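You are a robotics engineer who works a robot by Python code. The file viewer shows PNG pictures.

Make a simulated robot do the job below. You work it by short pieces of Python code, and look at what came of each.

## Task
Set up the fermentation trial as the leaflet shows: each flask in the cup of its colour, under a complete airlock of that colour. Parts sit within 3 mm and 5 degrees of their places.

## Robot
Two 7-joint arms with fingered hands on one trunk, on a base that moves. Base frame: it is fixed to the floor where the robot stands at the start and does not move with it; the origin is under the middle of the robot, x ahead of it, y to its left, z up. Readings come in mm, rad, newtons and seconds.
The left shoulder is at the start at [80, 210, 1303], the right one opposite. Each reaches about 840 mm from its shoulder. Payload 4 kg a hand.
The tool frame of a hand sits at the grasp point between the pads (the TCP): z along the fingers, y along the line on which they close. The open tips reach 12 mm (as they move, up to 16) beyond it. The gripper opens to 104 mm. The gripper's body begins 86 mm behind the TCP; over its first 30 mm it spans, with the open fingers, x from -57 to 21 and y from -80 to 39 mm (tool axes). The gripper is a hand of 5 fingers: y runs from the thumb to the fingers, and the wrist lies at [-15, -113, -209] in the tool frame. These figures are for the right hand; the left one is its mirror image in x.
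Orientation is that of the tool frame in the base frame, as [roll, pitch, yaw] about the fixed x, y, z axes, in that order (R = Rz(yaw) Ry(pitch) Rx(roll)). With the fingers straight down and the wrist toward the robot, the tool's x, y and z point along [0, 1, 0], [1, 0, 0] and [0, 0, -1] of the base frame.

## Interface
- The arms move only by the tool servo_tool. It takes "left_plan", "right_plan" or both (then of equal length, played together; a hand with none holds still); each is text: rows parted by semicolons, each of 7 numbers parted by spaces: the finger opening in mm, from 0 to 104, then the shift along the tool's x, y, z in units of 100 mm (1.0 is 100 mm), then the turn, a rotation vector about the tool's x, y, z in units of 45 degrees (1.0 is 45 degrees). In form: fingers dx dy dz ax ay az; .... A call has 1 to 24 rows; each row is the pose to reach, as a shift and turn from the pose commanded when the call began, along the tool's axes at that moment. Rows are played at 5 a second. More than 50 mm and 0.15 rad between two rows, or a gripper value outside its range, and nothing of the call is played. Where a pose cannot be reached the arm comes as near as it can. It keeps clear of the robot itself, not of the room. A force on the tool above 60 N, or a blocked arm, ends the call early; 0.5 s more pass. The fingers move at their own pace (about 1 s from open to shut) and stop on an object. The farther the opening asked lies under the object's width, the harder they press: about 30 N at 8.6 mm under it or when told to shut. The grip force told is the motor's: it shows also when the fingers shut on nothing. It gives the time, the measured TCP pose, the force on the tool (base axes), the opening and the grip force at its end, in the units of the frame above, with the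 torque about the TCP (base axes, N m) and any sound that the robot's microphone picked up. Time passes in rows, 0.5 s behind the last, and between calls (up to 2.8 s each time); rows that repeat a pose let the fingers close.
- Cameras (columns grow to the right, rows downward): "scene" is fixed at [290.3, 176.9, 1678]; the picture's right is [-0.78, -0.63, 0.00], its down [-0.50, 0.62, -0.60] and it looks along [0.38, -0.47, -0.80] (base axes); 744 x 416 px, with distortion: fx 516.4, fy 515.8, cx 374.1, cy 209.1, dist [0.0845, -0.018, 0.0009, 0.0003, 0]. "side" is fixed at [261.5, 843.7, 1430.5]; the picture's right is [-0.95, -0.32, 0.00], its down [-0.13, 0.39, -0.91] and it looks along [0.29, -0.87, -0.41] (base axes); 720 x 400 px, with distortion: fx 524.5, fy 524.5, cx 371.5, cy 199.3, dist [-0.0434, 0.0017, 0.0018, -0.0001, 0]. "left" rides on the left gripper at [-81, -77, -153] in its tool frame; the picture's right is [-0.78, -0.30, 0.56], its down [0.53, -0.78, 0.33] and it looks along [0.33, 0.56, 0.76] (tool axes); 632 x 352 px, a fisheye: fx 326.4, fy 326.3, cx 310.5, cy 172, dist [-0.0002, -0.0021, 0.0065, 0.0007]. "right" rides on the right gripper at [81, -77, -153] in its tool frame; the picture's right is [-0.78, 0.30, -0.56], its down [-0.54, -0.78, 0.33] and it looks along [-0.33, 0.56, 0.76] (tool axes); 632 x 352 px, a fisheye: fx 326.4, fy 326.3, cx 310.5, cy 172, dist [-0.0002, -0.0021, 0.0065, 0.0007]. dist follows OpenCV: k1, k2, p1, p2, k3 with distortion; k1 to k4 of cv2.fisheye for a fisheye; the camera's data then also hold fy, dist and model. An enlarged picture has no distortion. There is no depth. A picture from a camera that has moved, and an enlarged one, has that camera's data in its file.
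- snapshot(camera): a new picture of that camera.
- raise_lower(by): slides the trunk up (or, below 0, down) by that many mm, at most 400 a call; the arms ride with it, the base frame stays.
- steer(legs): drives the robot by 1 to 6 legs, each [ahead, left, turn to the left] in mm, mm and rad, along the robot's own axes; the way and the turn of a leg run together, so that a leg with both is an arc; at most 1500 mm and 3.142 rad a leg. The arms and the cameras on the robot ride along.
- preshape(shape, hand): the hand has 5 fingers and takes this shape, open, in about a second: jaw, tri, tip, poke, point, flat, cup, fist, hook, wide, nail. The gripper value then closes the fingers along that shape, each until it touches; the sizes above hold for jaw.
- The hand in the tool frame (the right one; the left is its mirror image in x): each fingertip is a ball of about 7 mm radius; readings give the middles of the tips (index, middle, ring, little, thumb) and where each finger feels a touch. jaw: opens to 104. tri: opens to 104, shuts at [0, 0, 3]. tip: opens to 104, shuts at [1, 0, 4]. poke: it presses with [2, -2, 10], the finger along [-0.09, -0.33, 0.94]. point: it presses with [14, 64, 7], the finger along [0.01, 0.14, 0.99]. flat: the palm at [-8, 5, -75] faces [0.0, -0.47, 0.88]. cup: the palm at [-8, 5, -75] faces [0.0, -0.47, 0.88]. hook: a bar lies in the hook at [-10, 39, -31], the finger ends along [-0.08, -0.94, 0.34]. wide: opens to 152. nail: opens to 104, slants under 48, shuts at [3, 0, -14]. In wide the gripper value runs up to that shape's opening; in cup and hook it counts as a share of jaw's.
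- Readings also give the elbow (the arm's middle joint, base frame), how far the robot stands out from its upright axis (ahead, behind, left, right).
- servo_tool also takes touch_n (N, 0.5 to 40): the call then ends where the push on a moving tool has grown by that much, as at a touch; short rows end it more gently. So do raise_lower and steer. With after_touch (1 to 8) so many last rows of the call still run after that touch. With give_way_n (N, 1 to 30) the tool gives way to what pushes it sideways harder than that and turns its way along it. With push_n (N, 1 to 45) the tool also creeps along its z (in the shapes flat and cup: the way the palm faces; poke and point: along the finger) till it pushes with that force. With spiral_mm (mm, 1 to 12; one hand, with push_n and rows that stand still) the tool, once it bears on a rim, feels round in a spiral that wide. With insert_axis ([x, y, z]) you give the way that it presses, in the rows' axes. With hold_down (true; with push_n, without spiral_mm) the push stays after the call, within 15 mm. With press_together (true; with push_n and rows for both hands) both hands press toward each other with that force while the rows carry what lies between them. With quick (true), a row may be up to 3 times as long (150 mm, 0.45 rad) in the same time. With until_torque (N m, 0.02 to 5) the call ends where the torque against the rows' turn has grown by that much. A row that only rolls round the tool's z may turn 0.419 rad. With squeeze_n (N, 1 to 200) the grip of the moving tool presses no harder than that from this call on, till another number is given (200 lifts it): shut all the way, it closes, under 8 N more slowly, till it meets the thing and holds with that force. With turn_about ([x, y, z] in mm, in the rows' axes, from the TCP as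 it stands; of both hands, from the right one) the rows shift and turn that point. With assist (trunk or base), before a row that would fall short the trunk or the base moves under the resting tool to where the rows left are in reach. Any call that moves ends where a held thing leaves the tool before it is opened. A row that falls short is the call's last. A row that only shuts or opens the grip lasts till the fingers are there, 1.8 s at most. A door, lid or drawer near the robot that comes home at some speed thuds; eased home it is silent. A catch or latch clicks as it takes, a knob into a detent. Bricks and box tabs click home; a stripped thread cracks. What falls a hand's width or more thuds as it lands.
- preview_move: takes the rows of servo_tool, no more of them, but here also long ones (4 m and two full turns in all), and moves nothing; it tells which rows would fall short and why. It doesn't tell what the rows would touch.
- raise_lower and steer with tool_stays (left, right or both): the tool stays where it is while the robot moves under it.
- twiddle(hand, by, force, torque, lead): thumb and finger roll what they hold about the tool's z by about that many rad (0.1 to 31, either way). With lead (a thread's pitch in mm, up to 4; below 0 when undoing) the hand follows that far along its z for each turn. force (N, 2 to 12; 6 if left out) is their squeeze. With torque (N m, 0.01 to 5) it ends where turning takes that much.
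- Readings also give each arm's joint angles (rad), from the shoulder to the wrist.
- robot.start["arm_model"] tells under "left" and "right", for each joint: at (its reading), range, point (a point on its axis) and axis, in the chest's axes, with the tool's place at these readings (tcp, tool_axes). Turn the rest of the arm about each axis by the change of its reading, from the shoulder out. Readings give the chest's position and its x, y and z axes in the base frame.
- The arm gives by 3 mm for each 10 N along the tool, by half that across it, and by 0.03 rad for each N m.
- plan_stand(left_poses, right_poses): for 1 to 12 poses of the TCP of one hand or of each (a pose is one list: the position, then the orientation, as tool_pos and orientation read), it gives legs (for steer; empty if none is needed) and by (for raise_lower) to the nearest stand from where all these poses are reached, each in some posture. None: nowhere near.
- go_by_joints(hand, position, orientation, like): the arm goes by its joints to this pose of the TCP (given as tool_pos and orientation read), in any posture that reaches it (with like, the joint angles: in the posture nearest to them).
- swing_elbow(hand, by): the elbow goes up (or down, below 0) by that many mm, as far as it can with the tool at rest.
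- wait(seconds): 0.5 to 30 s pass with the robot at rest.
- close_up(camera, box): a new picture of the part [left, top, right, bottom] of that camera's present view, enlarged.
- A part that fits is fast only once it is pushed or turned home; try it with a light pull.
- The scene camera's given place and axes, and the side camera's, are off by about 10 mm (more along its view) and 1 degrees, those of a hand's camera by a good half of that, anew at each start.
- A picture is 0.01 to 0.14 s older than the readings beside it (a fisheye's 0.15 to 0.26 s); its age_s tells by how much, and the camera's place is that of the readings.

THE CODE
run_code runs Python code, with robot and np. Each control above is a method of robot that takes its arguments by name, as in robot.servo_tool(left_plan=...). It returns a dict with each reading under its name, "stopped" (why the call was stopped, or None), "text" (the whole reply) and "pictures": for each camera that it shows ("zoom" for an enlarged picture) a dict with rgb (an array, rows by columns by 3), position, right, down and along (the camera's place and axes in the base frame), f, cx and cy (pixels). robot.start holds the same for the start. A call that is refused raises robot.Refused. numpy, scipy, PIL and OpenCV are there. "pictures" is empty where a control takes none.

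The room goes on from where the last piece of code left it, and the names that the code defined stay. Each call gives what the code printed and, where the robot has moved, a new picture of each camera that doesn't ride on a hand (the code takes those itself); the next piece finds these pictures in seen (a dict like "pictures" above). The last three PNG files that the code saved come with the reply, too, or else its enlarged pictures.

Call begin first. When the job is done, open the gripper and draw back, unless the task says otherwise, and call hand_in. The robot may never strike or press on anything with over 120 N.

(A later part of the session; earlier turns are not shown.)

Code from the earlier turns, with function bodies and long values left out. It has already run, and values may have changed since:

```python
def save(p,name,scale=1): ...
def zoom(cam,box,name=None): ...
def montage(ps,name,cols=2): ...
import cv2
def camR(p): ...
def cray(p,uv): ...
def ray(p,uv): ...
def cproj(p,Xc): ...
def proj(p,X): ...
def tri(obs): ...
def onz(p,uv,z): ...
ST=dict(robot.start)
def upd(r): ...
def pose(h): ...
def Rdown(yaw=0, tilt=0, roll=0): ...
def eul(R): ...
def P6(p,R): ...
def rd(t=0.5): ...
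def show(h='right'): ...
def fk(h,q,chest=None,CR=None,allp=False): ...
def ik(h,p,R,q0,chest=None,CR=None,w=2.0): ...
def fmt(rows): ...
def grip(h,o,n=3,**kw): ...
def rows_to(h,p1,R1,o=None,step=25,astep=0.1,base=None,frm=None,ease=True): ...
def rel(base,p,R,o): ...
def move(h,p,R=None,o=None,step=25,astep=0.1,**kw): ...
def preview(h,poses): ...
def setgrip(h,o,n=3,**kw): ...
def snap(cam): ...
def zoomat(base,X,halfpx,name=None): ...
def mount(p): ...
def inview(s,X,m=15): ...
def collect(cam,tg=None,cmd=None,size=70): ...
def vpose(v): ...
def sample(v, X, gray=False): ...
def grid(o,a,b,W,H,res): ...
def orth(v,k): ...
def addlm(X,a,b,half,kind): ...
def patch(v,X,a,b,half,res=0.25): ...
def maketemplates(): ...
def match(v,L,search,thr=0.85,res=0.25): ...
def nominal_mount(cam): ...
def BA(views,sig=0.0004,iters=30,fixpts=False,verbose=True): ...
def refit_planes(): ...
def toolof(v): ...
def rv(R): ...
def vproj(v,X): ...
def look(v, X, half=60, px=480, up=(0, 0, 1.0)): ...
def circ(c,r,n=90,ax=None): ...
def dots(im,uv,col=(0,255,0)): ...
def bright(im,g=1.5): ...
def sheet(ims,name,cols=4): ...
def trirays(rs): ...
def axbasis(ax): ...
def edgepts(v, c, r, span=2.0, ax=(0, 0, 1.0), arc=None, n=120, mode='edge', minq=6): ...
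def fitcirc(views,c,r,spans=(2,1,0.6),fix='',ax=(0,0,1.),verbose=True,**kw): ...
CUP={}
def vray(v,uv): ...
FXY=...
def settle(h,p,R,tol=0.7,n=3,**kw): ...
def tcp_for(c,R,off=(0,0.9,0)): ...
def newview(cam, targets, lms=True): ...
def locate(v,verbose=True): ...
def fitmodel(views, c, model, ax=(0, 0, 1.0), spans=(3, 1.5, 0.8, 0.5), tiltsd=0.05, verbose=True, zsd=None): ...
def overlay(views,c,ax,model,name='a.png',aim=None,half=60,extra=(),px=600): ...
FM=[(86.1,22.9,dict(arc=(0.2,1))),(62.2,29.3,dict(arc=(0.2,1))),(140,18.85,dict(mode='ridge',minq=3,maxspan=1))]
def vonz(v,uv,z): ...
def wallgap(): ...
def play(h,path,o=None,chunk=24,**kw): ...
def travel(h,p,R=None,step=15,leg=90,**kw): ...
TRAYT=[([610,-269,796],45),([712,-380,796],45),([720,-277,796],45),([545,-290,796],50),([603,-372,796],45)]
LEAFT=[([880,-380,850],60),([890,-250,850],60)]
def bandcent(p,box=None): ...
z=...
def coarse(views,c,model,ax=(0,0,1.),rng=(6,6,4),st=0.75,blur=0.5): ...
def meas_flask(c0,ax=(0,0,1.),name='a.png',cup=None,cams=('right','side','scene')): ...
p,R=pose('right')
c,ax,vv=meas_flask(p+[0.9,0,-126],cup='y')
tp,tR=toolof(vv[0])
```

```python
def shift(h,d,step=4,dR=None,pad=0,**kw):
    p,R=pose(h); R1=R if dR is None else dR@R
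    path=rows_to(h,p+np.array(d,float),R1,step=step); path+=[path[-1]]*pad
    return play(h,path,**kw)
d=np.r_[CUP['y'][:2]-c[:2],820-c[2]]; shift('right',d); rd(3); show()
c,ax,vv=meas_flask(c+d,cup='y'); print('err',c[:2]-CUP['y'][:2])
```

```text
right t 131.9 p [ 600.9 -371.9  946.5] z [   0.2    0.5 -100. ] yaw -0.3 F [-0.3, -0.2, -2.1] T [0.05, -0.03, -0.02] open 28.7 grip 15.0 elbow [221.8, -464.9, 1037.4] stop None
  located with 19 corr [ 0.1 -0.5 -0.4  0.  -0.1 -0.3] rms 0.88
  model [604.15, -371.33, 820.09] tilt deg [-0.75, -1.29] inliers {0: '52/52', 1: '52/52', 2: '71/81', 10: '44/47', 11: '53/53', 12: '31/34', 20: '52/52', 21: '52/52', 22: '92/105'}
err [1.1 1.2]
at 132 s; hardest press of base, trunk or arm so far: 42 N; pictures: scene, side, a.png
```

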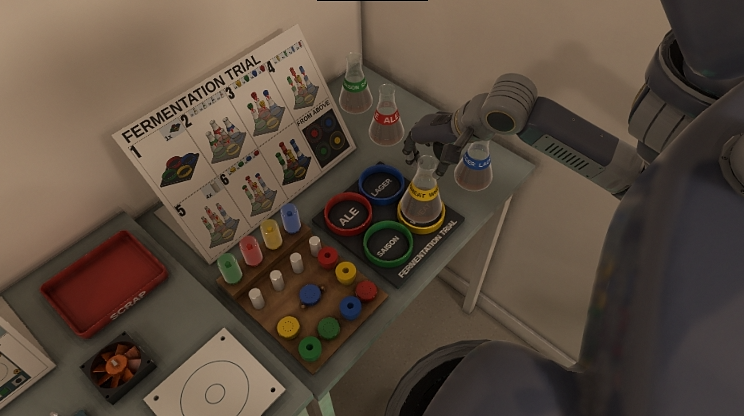

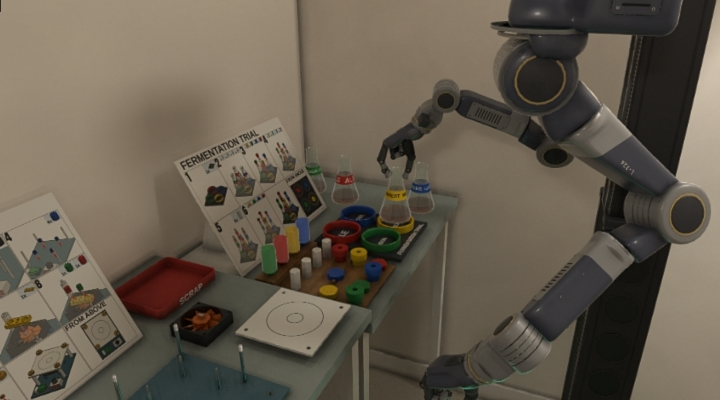

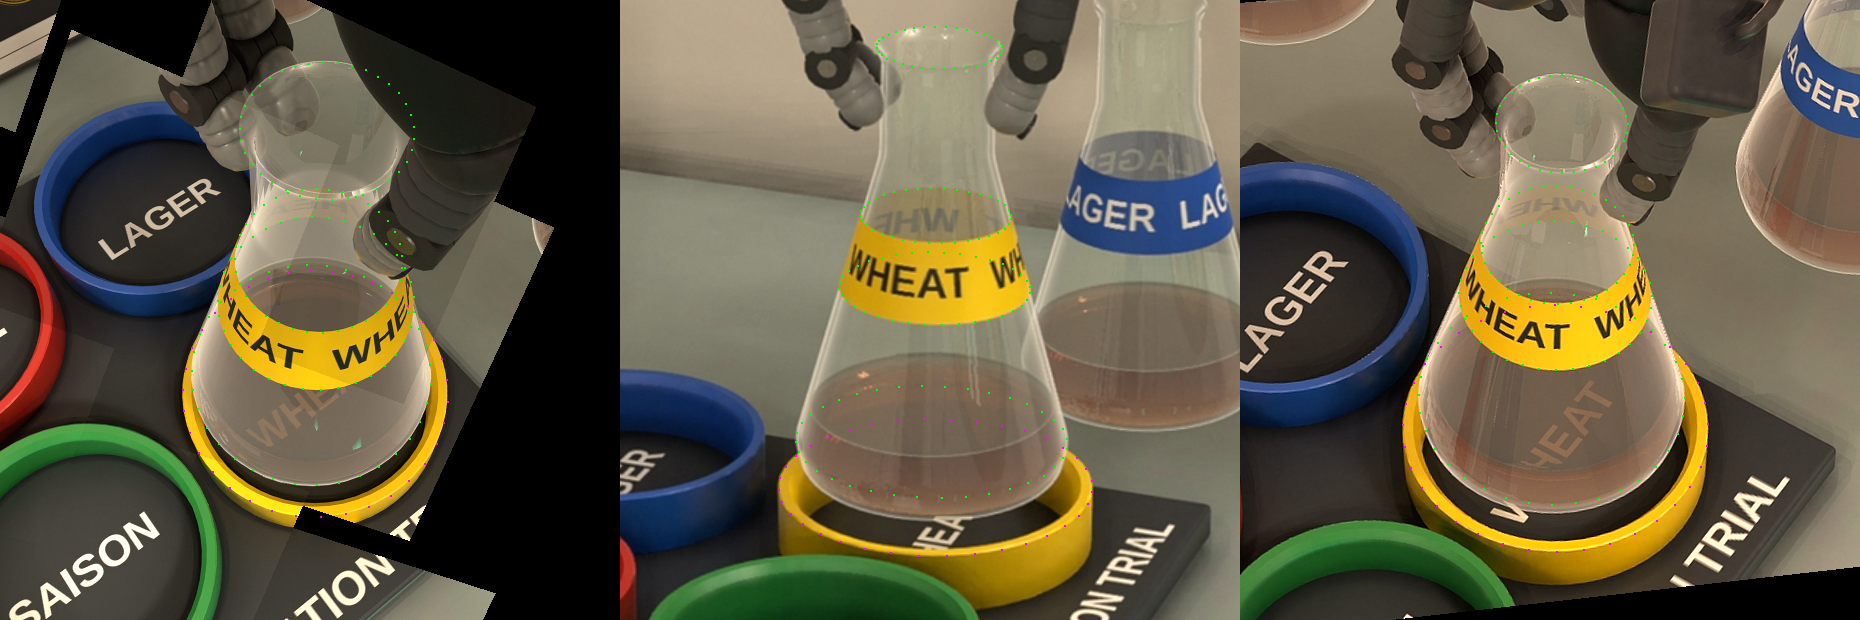

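```python
r=shift('right',[0,0.3,-28],step=2.5,touch_n=3.5); r=rd(1); show(); print(r['right_mean force'],wallgap())
c,ax,vv=meas_flask(np.r_[CUP['y'][:2],796],cup='y',cams=('side','scene')); print('err',c[:2]-CUP['y'][:2])
```

```text
STOPPED stopped in row 14 (right hand): the force on the tool changed by as much as was asked; the commanded pose now lies on the row's line, as far along as the tool got
right t 136.2 p [ 601.4 -370.2  921.4] z [   0.4    0.5 -100. ] yaw -0.3 F [0.0, 0.7, -0.8] T [0.0, 0.0, 0.02] open 30.0 grip 14.6 elbow [232.1, -541.7, 1089.6] stop None
[-0.51, -0.41, -0.8] 47.886499999999955
  model [603.34, -372.87, 795.93] tilt deg [-0.01, 0.28] inliers {0: '44/44', 1: '51/51', 2: '34/40', 10: '53/53', 11: '53/53', 12: '95/109'}
err [ 0.3 -0.4]
at 136 s; hardest press of base, trunk or arm so far: 42 N; pictures: scene, side, a.png
```

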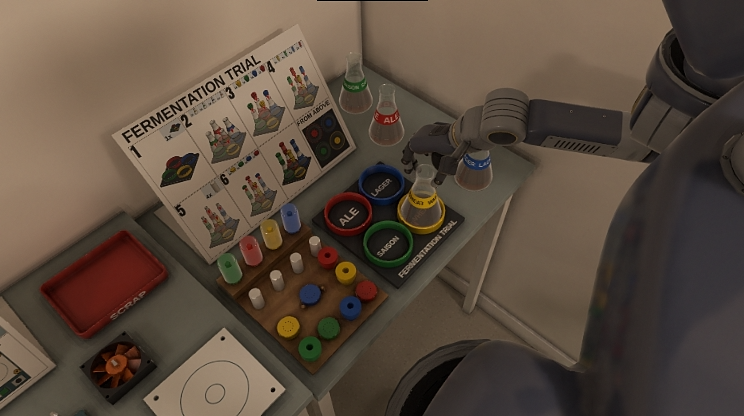

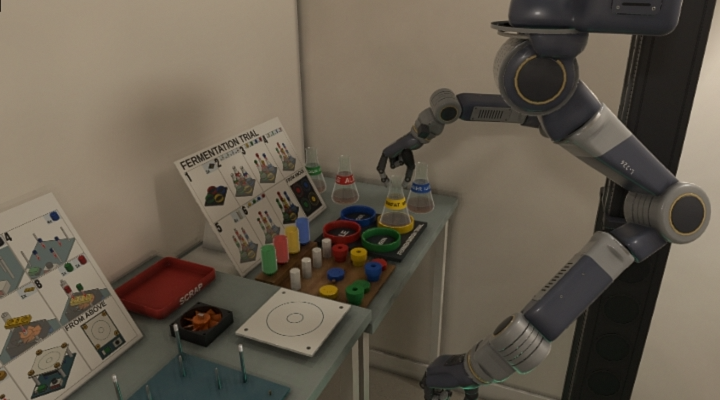

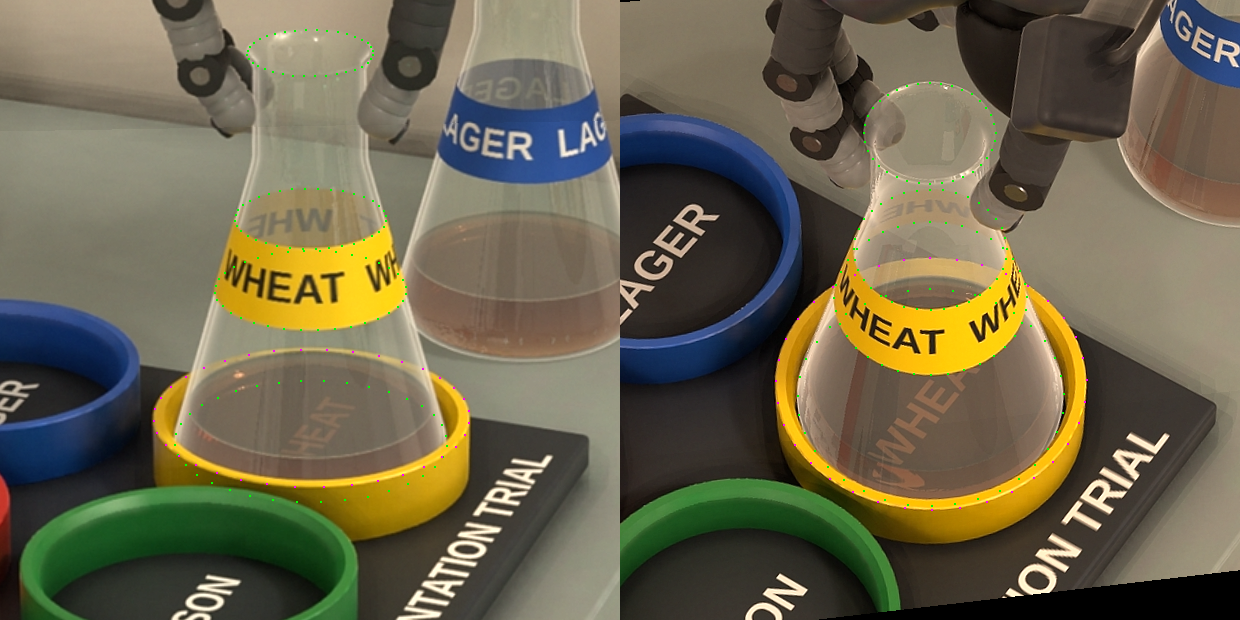

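```python
r=setgrip('right',60,1); show(); print(wallgap())
r=upd(robot.swing_elbow(hand='right',by=-75)); show(); print(wallgap(),ST['right_joint angles'])
shift('right',[0,0,60],step=20); show(); print(wallgap(),ST['right_joint angles'])
```

```text
right t 137.9 p [ 601.4 -370.1  921.6] z [   0.2    0.5 -100. ] yaw -0.3 F [-0.5, 0.0, 0.1] T [0.03, 0.01, 0.04] open 59.7 grip 0.1 elbow [232.1, -541.7, 1089.6] stop None
47.886499999999955
right t 138.9 p [ 601.1 -371.   921.2] z [   0.4    0.4 -100. ] yaw -0.4 F [-0.2, -0.3, -0.5] T [-0.01, -0.02, 0.0] open 59.7 grip 0.0 elbow [211.0, -471.0, 1044.3] stop None
117.21500000000003 [1.861, 0.499, -1.965, 2.04, 0.3, -1.178, 0.284]
right t 140.2 p [ 601.2 -371.8  981.6] z [   0.4    0.3 -100. ] yaw -0.4 F [0.4, 0.4, 0.2] T [-0.01, 0.03, 0.03] open 59.7 grip 0.1 elbow [243.2, -509.6, 1058.7] stop None
80.70799999999997 [1.609, 0.632, -1.702, 2.162, 0.431, -1.368, 0.403]
at 140 s; hardest press of base, trunk or arm so far: 42 N; pictures: scene, side
```

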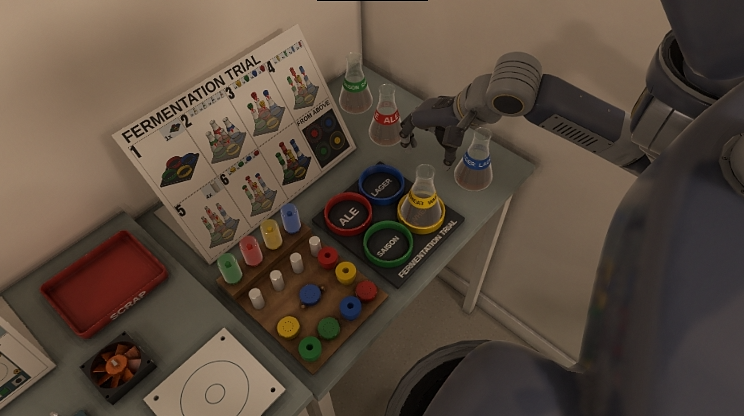

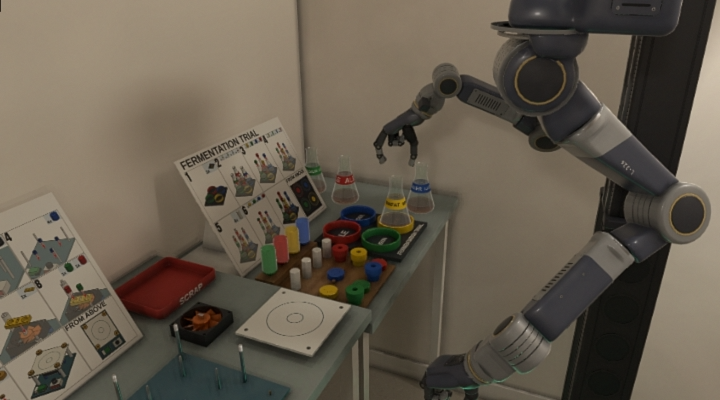

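```python
for i in range(4):
    r=upd(robot.swing_elbow(hand='right',by=-90)); print('sw',ST['right_elbow'],ST['right_joint angles'])
    p,R=pose('right'); play('right',rows_to('right',p+[35,10,15],Rdown(0),step=25)); print('mv',ST['right_tool_pos'],ST['right_elbow'],ST['right_joint angles'],wallgap())
r=upd(robot.swing_elbow(hand='right',by=-60)); print('sw',ST['right_elbow'],ST['right_joint angles'])
```

```text
sw [247.9, -382.2, 1011.8] [1.646, 0.187, -1.494, 2.157, 0.246, -1.511, -0.023]
mv [636.0, -362.0, 995.4] [289.6, -450.5, 1030.3] [1.241, 0.414, -1.257, 2.077, 0.321, -1.529, 0.22] 142.82399999999996
sw [294.8, -400.7, 1012.8] [1.047, 0.276, -0.984, 2.075, 0.236, -1.567, 0.073]
mv [671.2, -350.8, 1012.6] [336.0, -435.7, 1030.2] [0.895, 0.457, -0.942, 1.974, 0.295, -1.571, 0.211] 160.64000000000004
sw [340.0, -375.2, 1012.2] [0.496, 0.33, -0.438, 1.976, 0.161, -1.618, 0.017]
mv [708.6, -341.5, 1024.7] [378.0, -392.1, 1029.0] [0.429, 0.471, -0.438, 1.852, 0.185, -1.627, 0.093] 206.97000000000003
sw [378.0, -392.1, 1029.0] [0.429, 0.471, -0.438, 1.854, 0.185, -1.628, 0.093]
mv [742.8, -334.0, 1040.1] [413.9, -397.0, 1046.8] [0.367, 0.597, -0.429, 1.73, 0.195, -1.627, 0.147] 204.4035
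sw [413.6, -359.2, 1039.8] [0.161, 0.564, -0.155, 1.73, 0.089, -1.642, 0.03]
at 149 s; hardest press of base, trunk or arm so far: 42 N; pictures: scene, side
```

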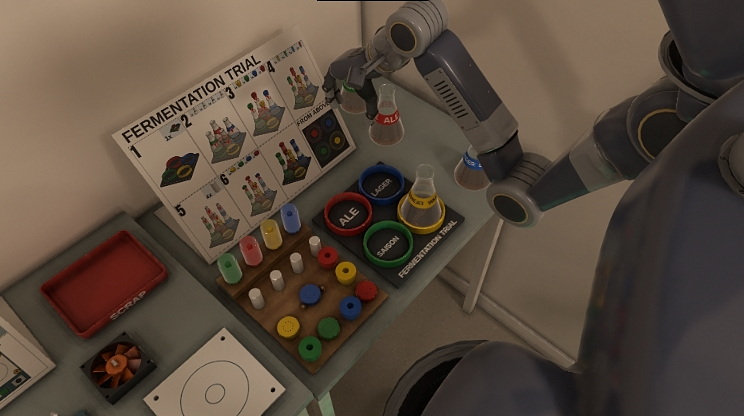

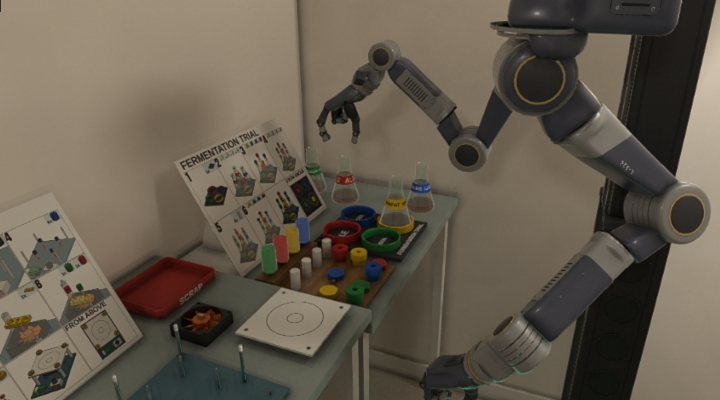

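```python
def drive_to(x,y,**kw):
    bx,by,th=ST['robot x, y, heading']; d=np.array([x-bx,y-by]); c_,s_=np.cos(th),np.sin(th)
    r=upd(robot.steer(legs=[[float(c_*d[0]+s_*d[1]),float(-s_*d[0]+c_*d[1]),0]],touch_n=15,**kw)); print('base',r['robot x, y, heading'],r['stopped']); return r
drive_to(255,-130); show(); show('left')
R=Rdown(-12); pg=tcp_for([*FXY['g'],905],R,(-1,1,0))
print(preview('right',[([850,-540,1030],R),(pg+[0,0,70],R),(pg,R),(pg+[0,0,170],R)]))
```

```text
base [253.7, -130.5, -0.01] None
right t 151.6 p [ 802.3 -345.9 1038.8] z [  -0.6    0.2 -100. ] yaw -0.3 F [0.7, -1.1, -0.8] T [0.02, 0.0, -0.03] open 59.7 grip 0.1 elbow [472.5, -369.4, 1037.1] stop None
left t 151.6 p [408.7 132.2 721.3] z [  -0.1    0.  -100. ] yaw -19.8 F [0.2, 0.3, 0.2] T [-0.03, 0.0, -0.02] open 30.5 grip 0.1 elbow [119.6, 20.0, 1101.8] stop None
every row is in reach
right fingertips at the last pose, as now bent (base frame): [[970.0, -562.0, 1073.0], [966.0, -579.0, 1073.0], [920.0, -585.0, 1133.0], [916.0, -596.0, 1139.0], [895.0, -555.0, 1073.0]]
at 152 s; hardest press of base, trunk or arm so far: 42 N; pictures: scene, side
```

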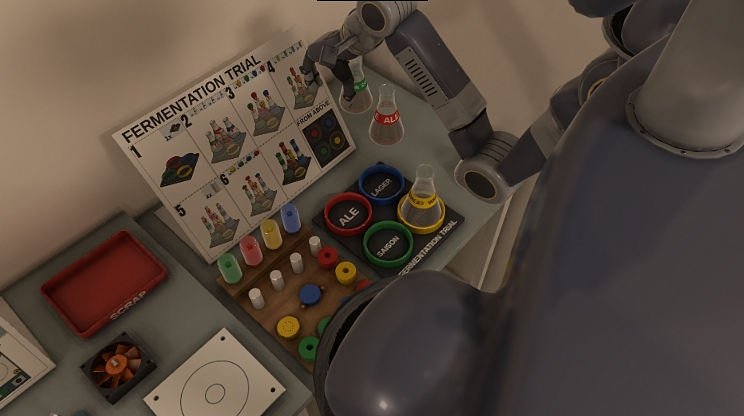

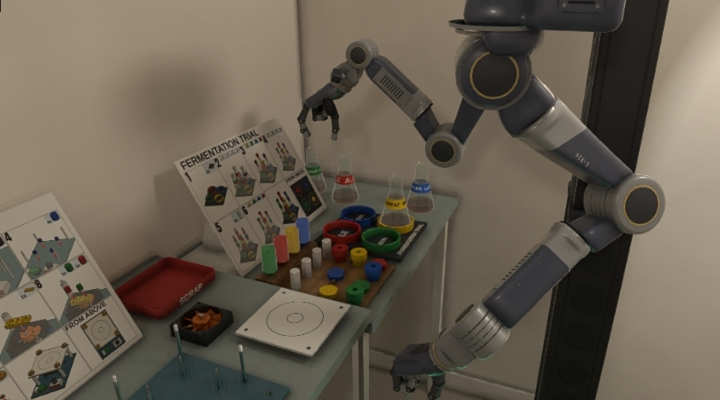

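```python
def approach(p,R,dz=55,touch=6):
    settle('right',p+[0,0,dz],R,n=1); r=move('right',p+[0,0,8],R,step=12,touch_n=touch)
    if r['stopped']: raise RuntimeError('touched on approach')
    r=move('right',p,R,step=4,touch_n=touch)
    if r['stopped']: raise RuntimeError('touched on approach')
    show(); print('  err',pose('right')[0]-p,'wallgap',round(wallgap()))
setgrip('right',58,1)
travel('right',[825,-555,1020],R,step=25); travel('right',pg+[0,0,60],R,step=25); print(ST['stands out'])
approach(pg,R)
save(snap('right'),'a.png',1.5); zoom('scene',[300,40,424,109],'b.png')
```

```text
OFF by [-0.3  4.2  0.3] 0.003
[748.0, 270.0, 364.0, 490.0]
right t 163.3 p [ 931.6 -562.4  906. ] z [   0.3    0.3 -100. ] yaw -12.0 F [-0.2, 0.2, 0.4] T [0.01, 0.02, -0.02] open 58.2 grip 0.1 elbow [541.8, -432.5, 1103.7] stop None
  err [-0.8  0.2  1. ] wallgap 177
at 163 s; hardest press of base, trunk or arm so far: 42 N; pictures: scene, side, a.png, b.png
```

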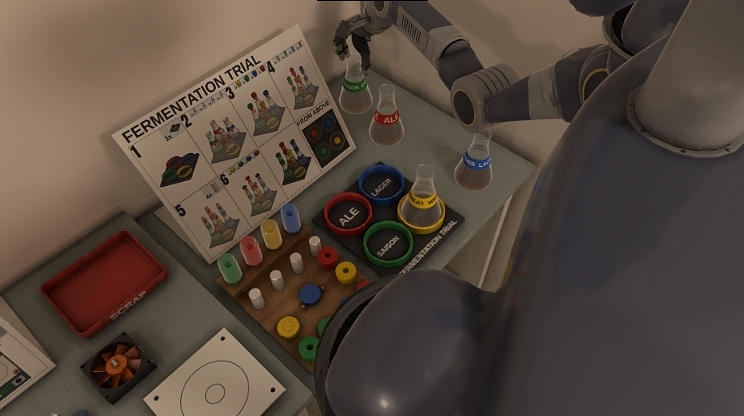

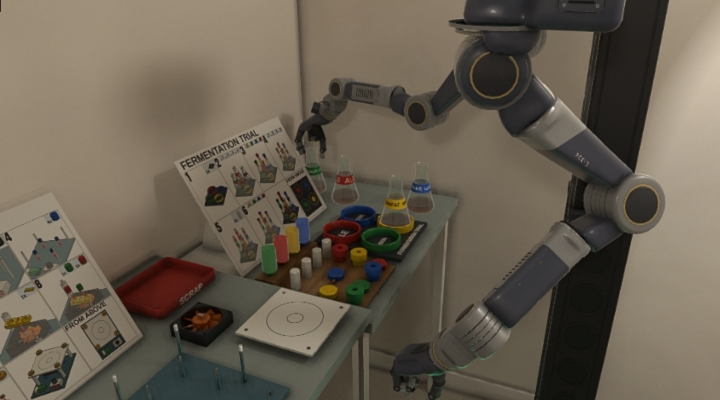

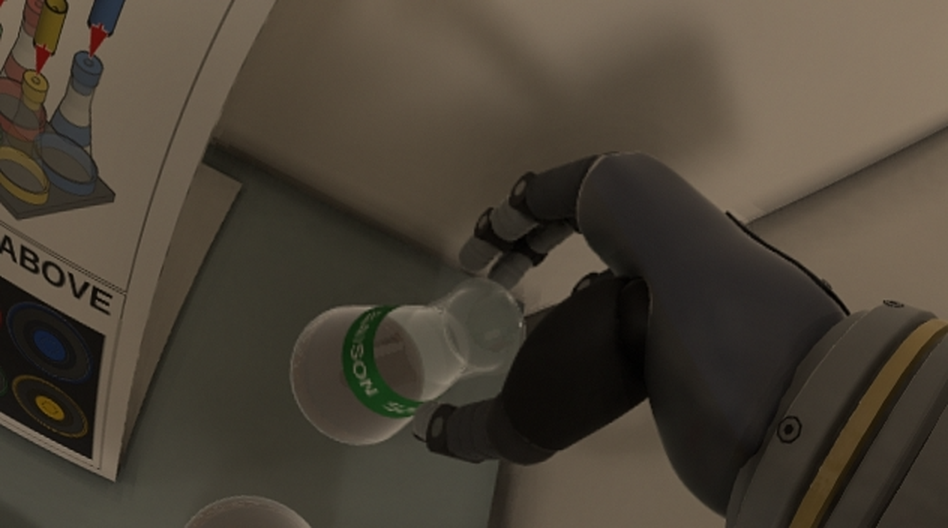

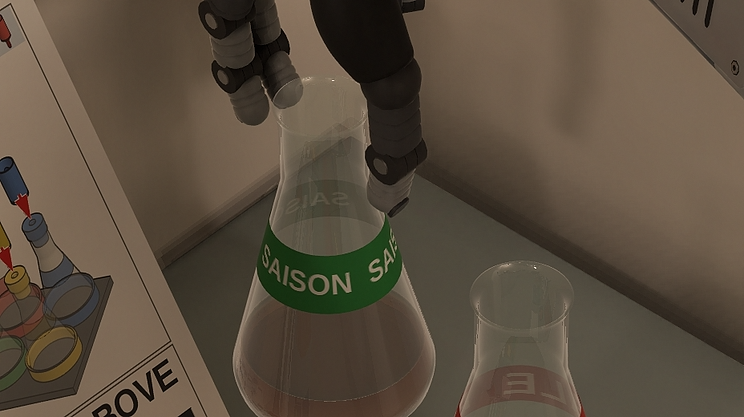

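```python
def grab(o1,sq,n=5):
    setgrip('right',o1,2); r=setgrip('right',0,n,squeeze_n=sq); print('grab open',r['right_opening'],'grip',r['right_gripper_force'],'touch',r.get('right_touch'),'tips',[r['right_fingertips'][i] for i in(0,1,4)],'F',r['right_contact_force']); return r
grab(42,16)
shift('right',[0,0,20],step=5); r=rd(); print(r['right_mean force'])
assert r['right_mean force'][2]<-1.5
travel('right',[931,-563,1075],R,step=14,leg=200)
travel('right',[830,-545,1075],Rdown(-5),step=14,leg=200)
drive_to(140,-120); show()
travel('right',[720,-300,1075],Rdown(0),step=14,leg=130); show()
travel('right',[690,-270,1000],Rdown(0),step=14,leg=130); show()
travel('right',[609.5,-268,965],Rdown(0),step=12,leg=130); show(); print(ST['right_joint angles'])
```

```text
grab open 30.2 grip 10.7 touch [[6.6, 17.6, 3.6], [-7.5, 17.3, 3.6], None, None, [1.5, -17.0, 2.6]] tips [[7.5, 22.4, 4.0], [-9.0, 21.7, 3.5], [-0.1, -22.6, 3.4]] F [-0.5, -0.2, -0.7]
[0.18, 0.28, -2.17]
base [142.9, -125.0, -0.011] None
right t 176.9 p [ 718.3 -533.7 1075.4] z [  -0.8   -0.3 -100. ] yaw -5.4 F [-0.3, 1.0, -3.3] T [0.02, -0.05, -0.01] open 28.9 grip 16.0 elbow [405.2, -427.0, 1082.7] stop None
OFF by [-0.2 -0.3  4.3] 0.007
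right t 182.1 p [ 720.2 -299.7 1070.7] z [  -0.1   -0.3 -100. ] yaw 0.4 F [0.1, 0.0, -2.4] T [-0.03, 0.02, 0.0] open 28.2 grip 16.0 elbow [400.8, -349.3, 1064.5] stop None
right t 183.9 p [ 688.7 -271.3 1002.2] z [   0.4    0.1 -100. ] yaw -0.2 F [0.3, -0.6, -2.3] T [-0.02, 0.01, 0.02] open 28.2 grip 16.0 elbow [340.1, -341.3, 1027.6] stop None
right t 186.2 p [ 608.6 -268.4  964.2] z [  -0.1   -0.3 -100. ] yaw -0.1 F [-0.2, -0.1, -1.5] T [-0.01, -0.02, 0.0] open 27.9 grip 16.2 elbow [252.4, -337.6, 1002.1] stop None
[0.002, 0.173, -0.216, 1.939, -0.096, -1.477, 0.194]
at 186 s; hardest press of base, trunk or arm so far: 42 N; pictures: scene, side
```

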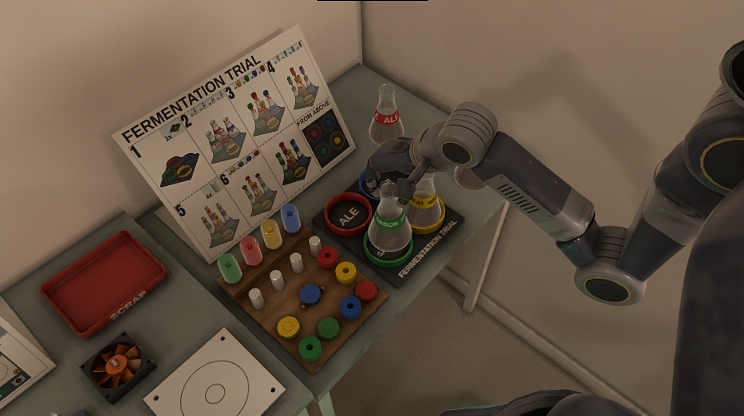

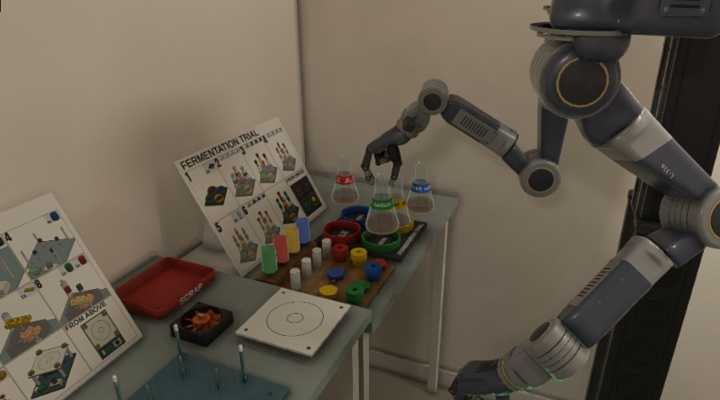

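```python
CAPT=[([584,-164,801],35),([655,-60,801],55)]
def meas_flask(c0,ax=(0,0,1.),name='a.png',cup=None,cams=('right','side','scene')):
    vv=[]
    if 'right' in cams: vv.append(newview('right',[(c0+[0,0,50],55),(c0+[0,0,115],40)]+TRAYT[:4]+LEAFT+CAPT))
    for cam in('side','scene'):
        if cam in cams: vv.append(newview(cam,[(c0+[0,0,20],30),(c0+[0,0,110],30)]))
    c=coarse(vv,c0,FM,ax); c,ax=fitmodel(vv,c,FM,ax,spans=(1.5,1,0.8,0.5))
    overlay(vv,c,ax,FM+[(11,42.2)],name,aim=c+[0,0,55],half=95,extra=[] if cup is None else [(CUP[cup][:3],48.9)],px=620)
    if cup: print('base err',c[:2]-CUP[cup][:2],'neck err',(c+ax*122)[:2]-CUP[cup][:2],'z',c[2])
    return c,ax,vv
shift('right',[0,0,-14],step=4); rd(8); p,R=pose('right')
c,ax,vv=meas_flask(p+[1,-1,-126],cup='g')
```

```text
located with 23 corr [-0.6 -0.4 -0.2  0.1  0.4  0.1] rms 0.94
  model [608.53, -267.46, 824.77] tilt deg [0.79, -0.07] inliers {0: '52/52', 1: '52/52', 2: '59/73', 10: '38/41', 11: '41/44', 12: '40/46', 20: '11/23', 21: '7/11', 22: '43/77'}
base err [-2.1  1.3] neck err [-0.4  1.2] z 824.7700438874634
at 196 s; hardest press of base, trunk or arm so far: 42 N; pictures: scene, side, a.png
```

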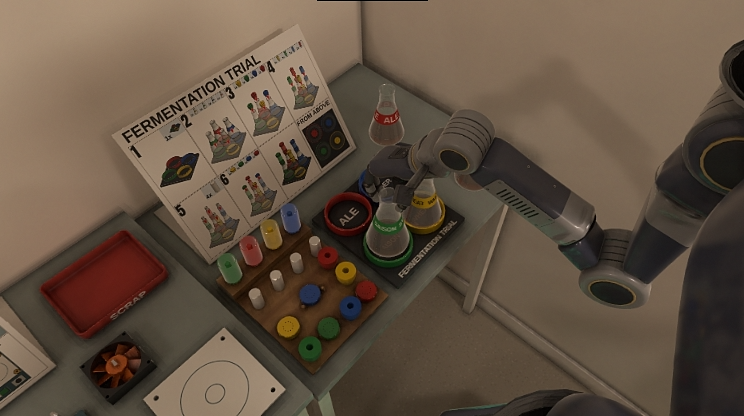

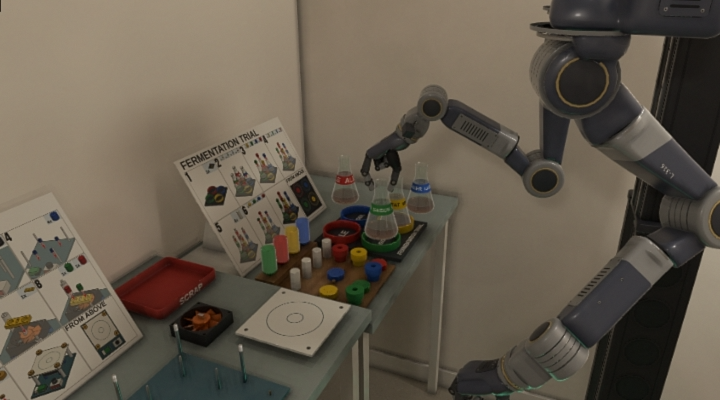

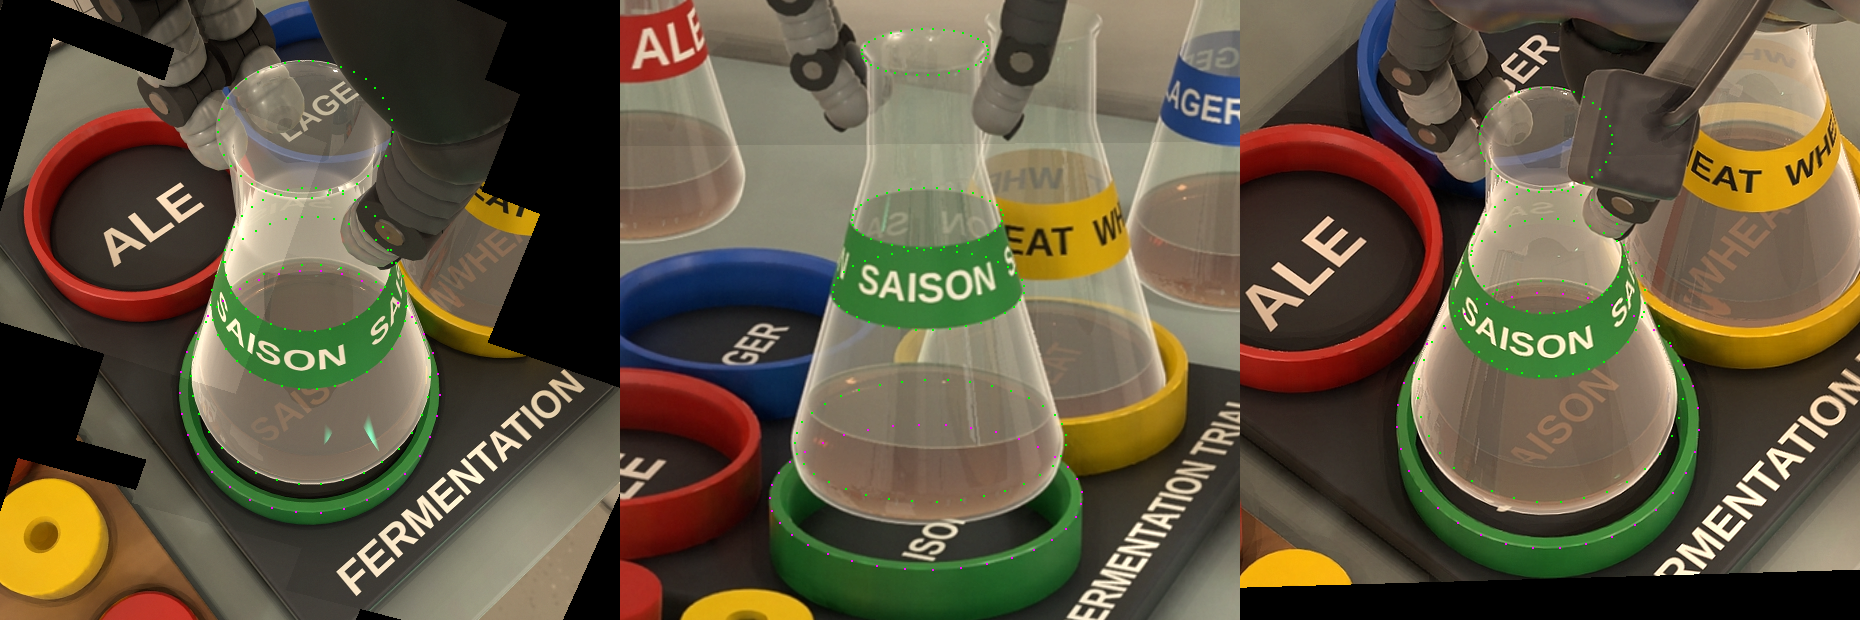

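```python
def set_flask(k,c,ax):
    e=((c+ax*70)[:2]-CUP[k][:2])
    shift('right',[-e[0],-e[1],819-c[2]],step=2); rd(2)
    r=shift('right',[0,0,-27],step=2.5,touch_n=3.5); r=rd(1); show(); print(r['right_mean force'],wallgap())
    return meas_flask(np.r_[CUP[k][:2],796],cup=k,cams=('side','scene'))
c,ax,vv=set_flask('g',c,ax)
```

```text
STOPPED stopped in row 12 (right hand): the force on the tool changed by as much as was asked; the commanded pose now lies on the row's line, as far along as the tool got
right t 203.4 p [ 610.3 -269.4  921.1] z [  -0.1   -0.3 -100. ] yaw -0.1 F [0.8, -0.2, -0.8] T [0.01, -0.03, 0.01] open 28.2 grip 16.2 elbow [230.7, -335.6, 1002.2] stop None
[0.1, -0.12, -1.16] 253.89549999999997
  model [608.87, -268.61, 796.08] tilt deg [0.62, 0.11] inliers {0: '52/52', 1: '53/53', 2: '54/59', 10: '52/52', 11: '52/52', 12: '75/86'}
base err [-1.8  0.2] neck err [-0.4  0.4] z 796.0836315098995
at 203 s; hardest press of base, trunk or arm so far: 42 N; pictures: scene, side, a.png
```

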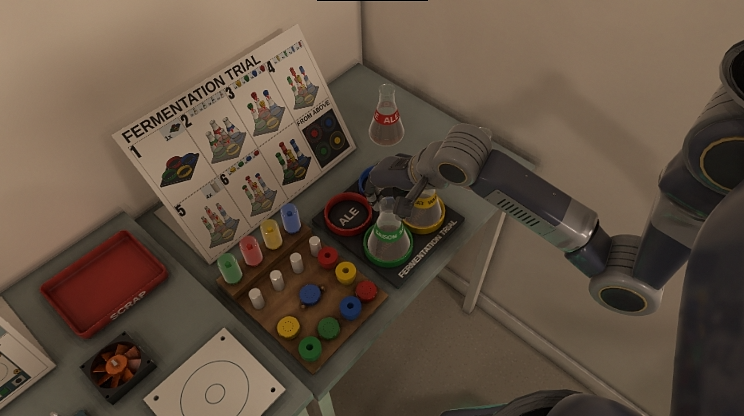

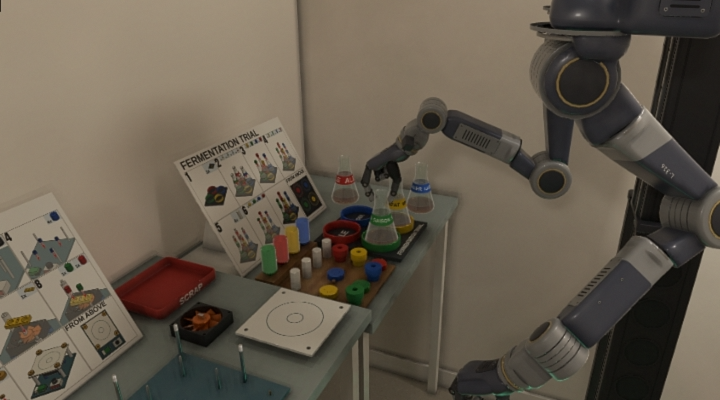

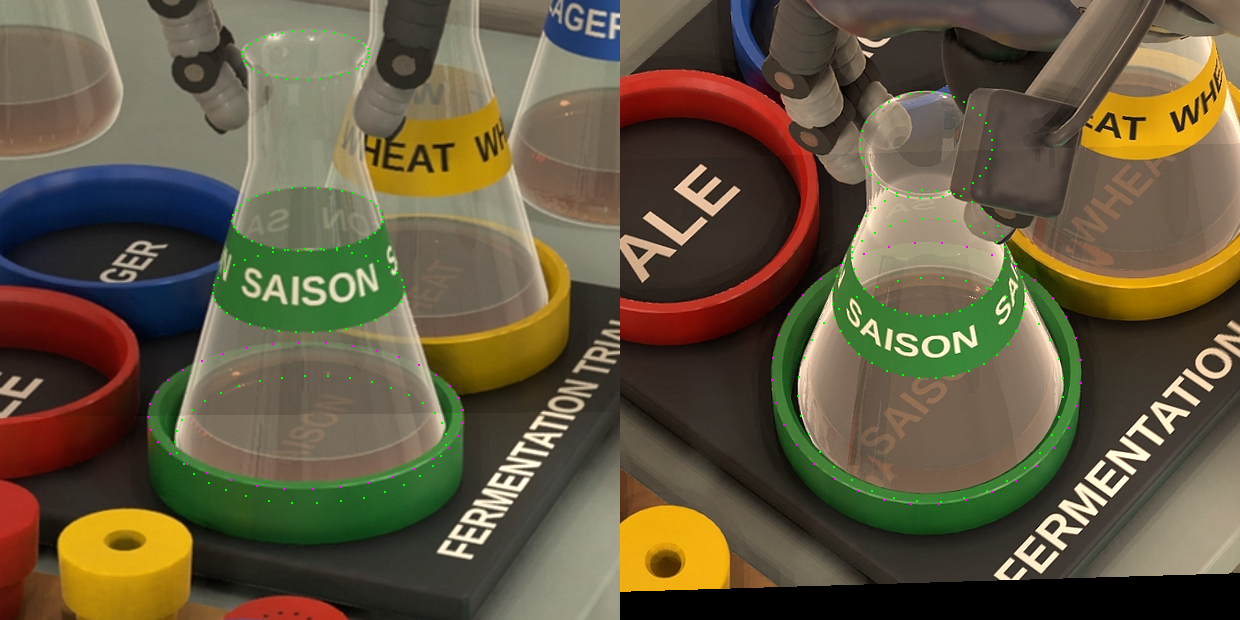

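```python
shift('right',[0,0,2.5],step=1.5); shift('right',[1.6,0,0],step=1); rd(2)
r=shift('right',[0,0,-5],step=1,touch_n=3); r=rd(1); show(); print(r['right_mean force'])
c,ax,vv=meas_flask(np.r_[CUP['g'][:2],796],cup='g',cams=('side','scene'))
```

```text
STOPPED stopped in row 6 (right hand): the force on the tool changed by as much as was asked; the commanded pose now lies on the row's line, as far along as the tool got
right t 209.4 p [ 611.3 -269.5  921.8] z [  -0.1   -0.3 -100. ] yaw -0.1 F [0.6, 0.3, -1.7] T [-0.01, 0.0, -0.01] open 28.2 grip 15.8 elbow [232.8, -340.0, 1004.2] stop None
[-0.06, 0.12, -1.39]
  model [610.32, -269.74, 796.15] tilt deg [0.57, 0.58] inliers {0: '51/51', 1: '53/53', 2: '62/70', 10: '52/52', 11: '52/52', 12: '72/84'}
base err [-0.3 -1. ] neck err [0.9 0.3] z 796.1540897947311
at 209 s; hardest press of base, trunk or arm so far: 42 N; pictures: scene, side, a.png
```

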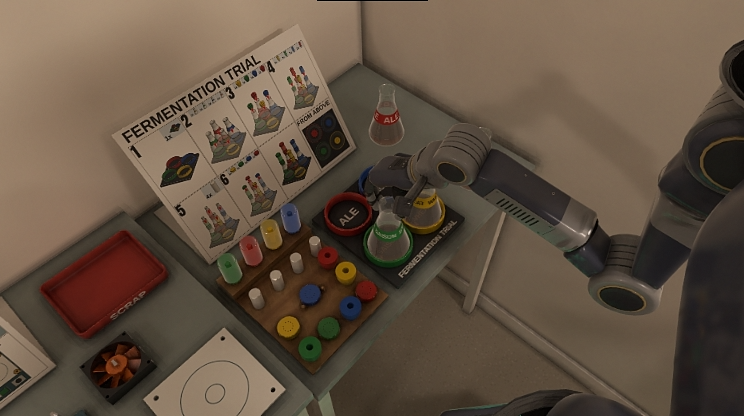

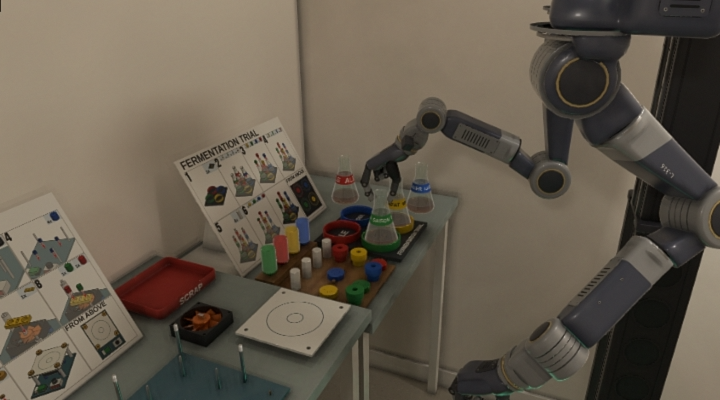

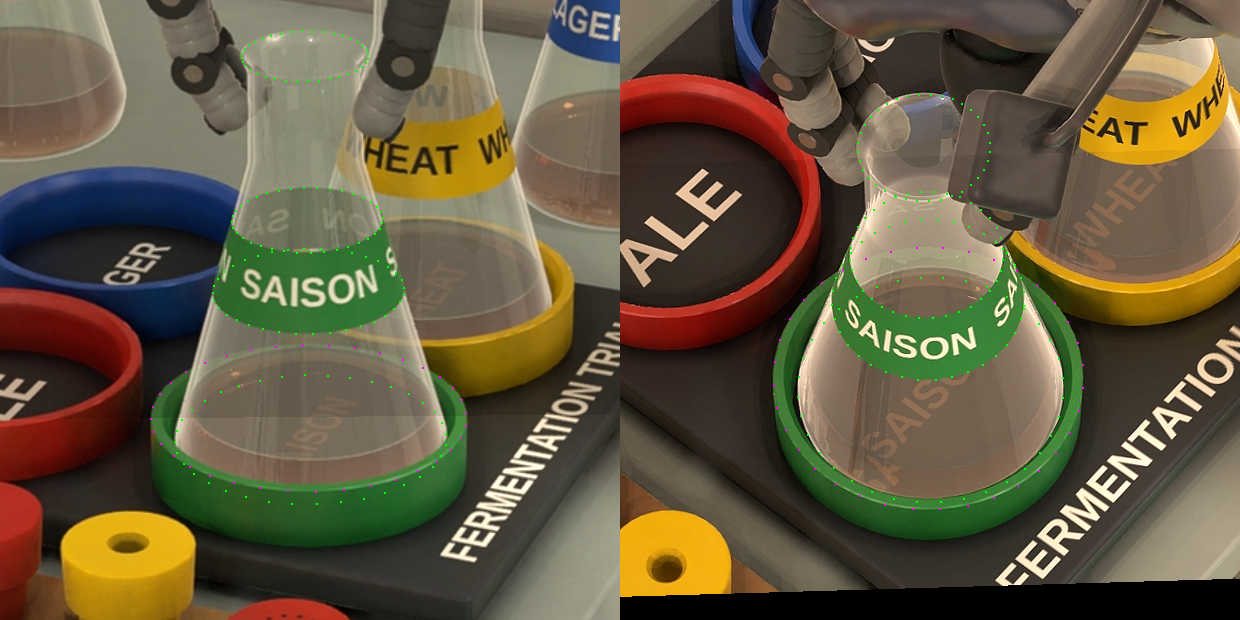

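```python
shift('right',[0,0,-0.7],step=1); setgrip('right',58,1); shift('right',[0,0,70],step=15)
R=Rdown(-15); pg=tcp_for([*FXY['b'],905],R,(-1,1,0))
travel('right',[640,-400,1000],Rdown(-5),step=25); print(ST['right_joint angles'],wallgap())
travel('right',pg+[0,0,65],R,step=25); print(ST['right_joint angles'],wallgap(),ST['stands out'])
approach(pg,R)
save(snap('right'),'a.png',1.5)
```

```text
[0.243, 0.351, -0.024, 1.864, 0.086, -1.573, -0.108] 239.57549999999992
[0.508, 0.248, 0.171, 1.874, 0.22, -1.524, -0.375] 233.46949999999993 [497.0, 270.0, 364.0, 472.0]
right t 224.7 p [ 574.  -533.1  903.9] z [   0.4    0.3 -100. ] yaw -14.9 F [-0.2, -0.6, 0.1] T [0.01, 0.0, 0.01] open 57.3 grip 0.1 elbow [241.6, -343.0, 1000.1] stop None
  err [ 0.4  0.1 -1.1] wallgap 247
at 225 s; hardest press of base, trunk or arm so far: 42 N; pictures: scene, side, a.png
```

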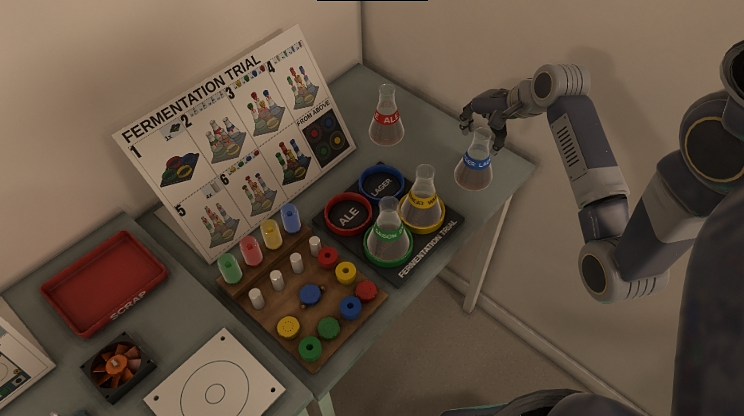

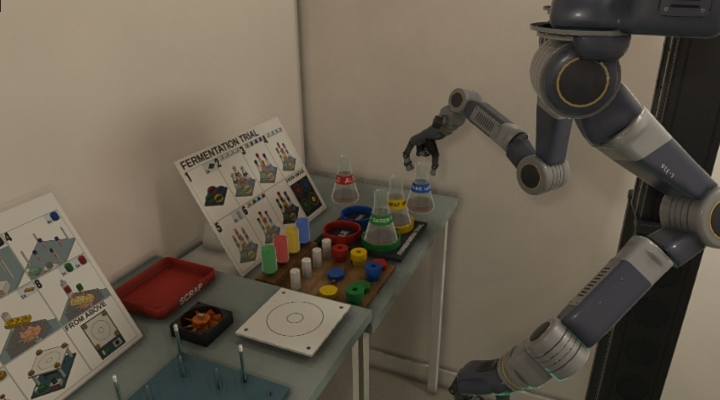

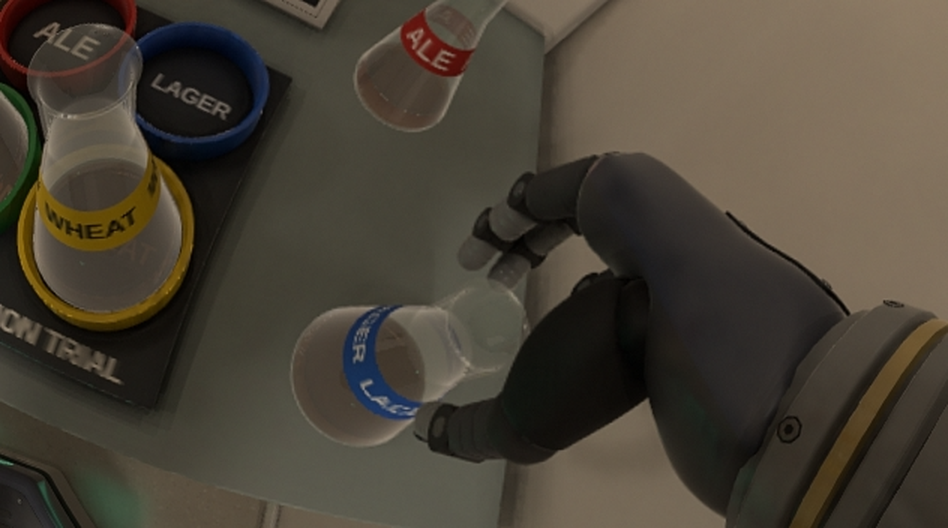

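```python
grab(42,16)
shift('right',[0,0,20],step=5); r=rd(); print(r['right_mean force'])
assert r['right_mean force'][2]<-1.5
travel('right',[600,-528,985],R,step=10,leg=200)
travel('right',[700,-490,985],Rdown(-5),step=10,leg=200)
travel('right',[711.7,-379.5,975],Rdown(0),step=10,leg=200)
travel('right',[711.7,-379.5,950],Rdown(0),step=5,leg=200); rd(10); show()
p,R=pose('right'); c,ax,vv=meas_flask(p+[1,-1,-125],cup='b')
```

```text
grab open 29.9 grip 11.9 touch [[7.1, 16.1, 4.5], [-5.8, 17.3, 4.4], None, None, [-0.5, -17.8, 1.7]] tips [[9.2, 20.2, 4.6], [-9.5, 20.8, 4.1], [-0.1, -22.8, 2.4]] F [-0.2, 0.4, 0.4]
[-0.1, 0.0, -1.75]
right t 250.7 p [ 711.2 -382.7  949.8] z [   0.1   -0.1 -100. ] yaw 0.2 F [-0.1, -0.3, -1.7] T [-0.04, -0.03, -0.03] open 27.6 grip 16.2 elbow [331.3, -355.2, 1025.0] stop None
  located with 9 corr [-0.2  0.4  0.1 -0.   0.8  1.4] rms 1.14
  model [709.6, -381.38, 825.51] tilt deg [0.84, -0.59] inliers {0: '52/52', 1: '52/52', 2: '64/84', 10: '48/49', 11: '52/52', 12: '34/42', 20: '52/52', 21: '38/50', 22: '50/80'}
base err [-3.  -0.8] neck err [-1.2 -2.1] z 825.5080897415261
at 251 s; hardest press of base, trunk or arm so far: 42 N; pictures: scene, side, a.png
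```

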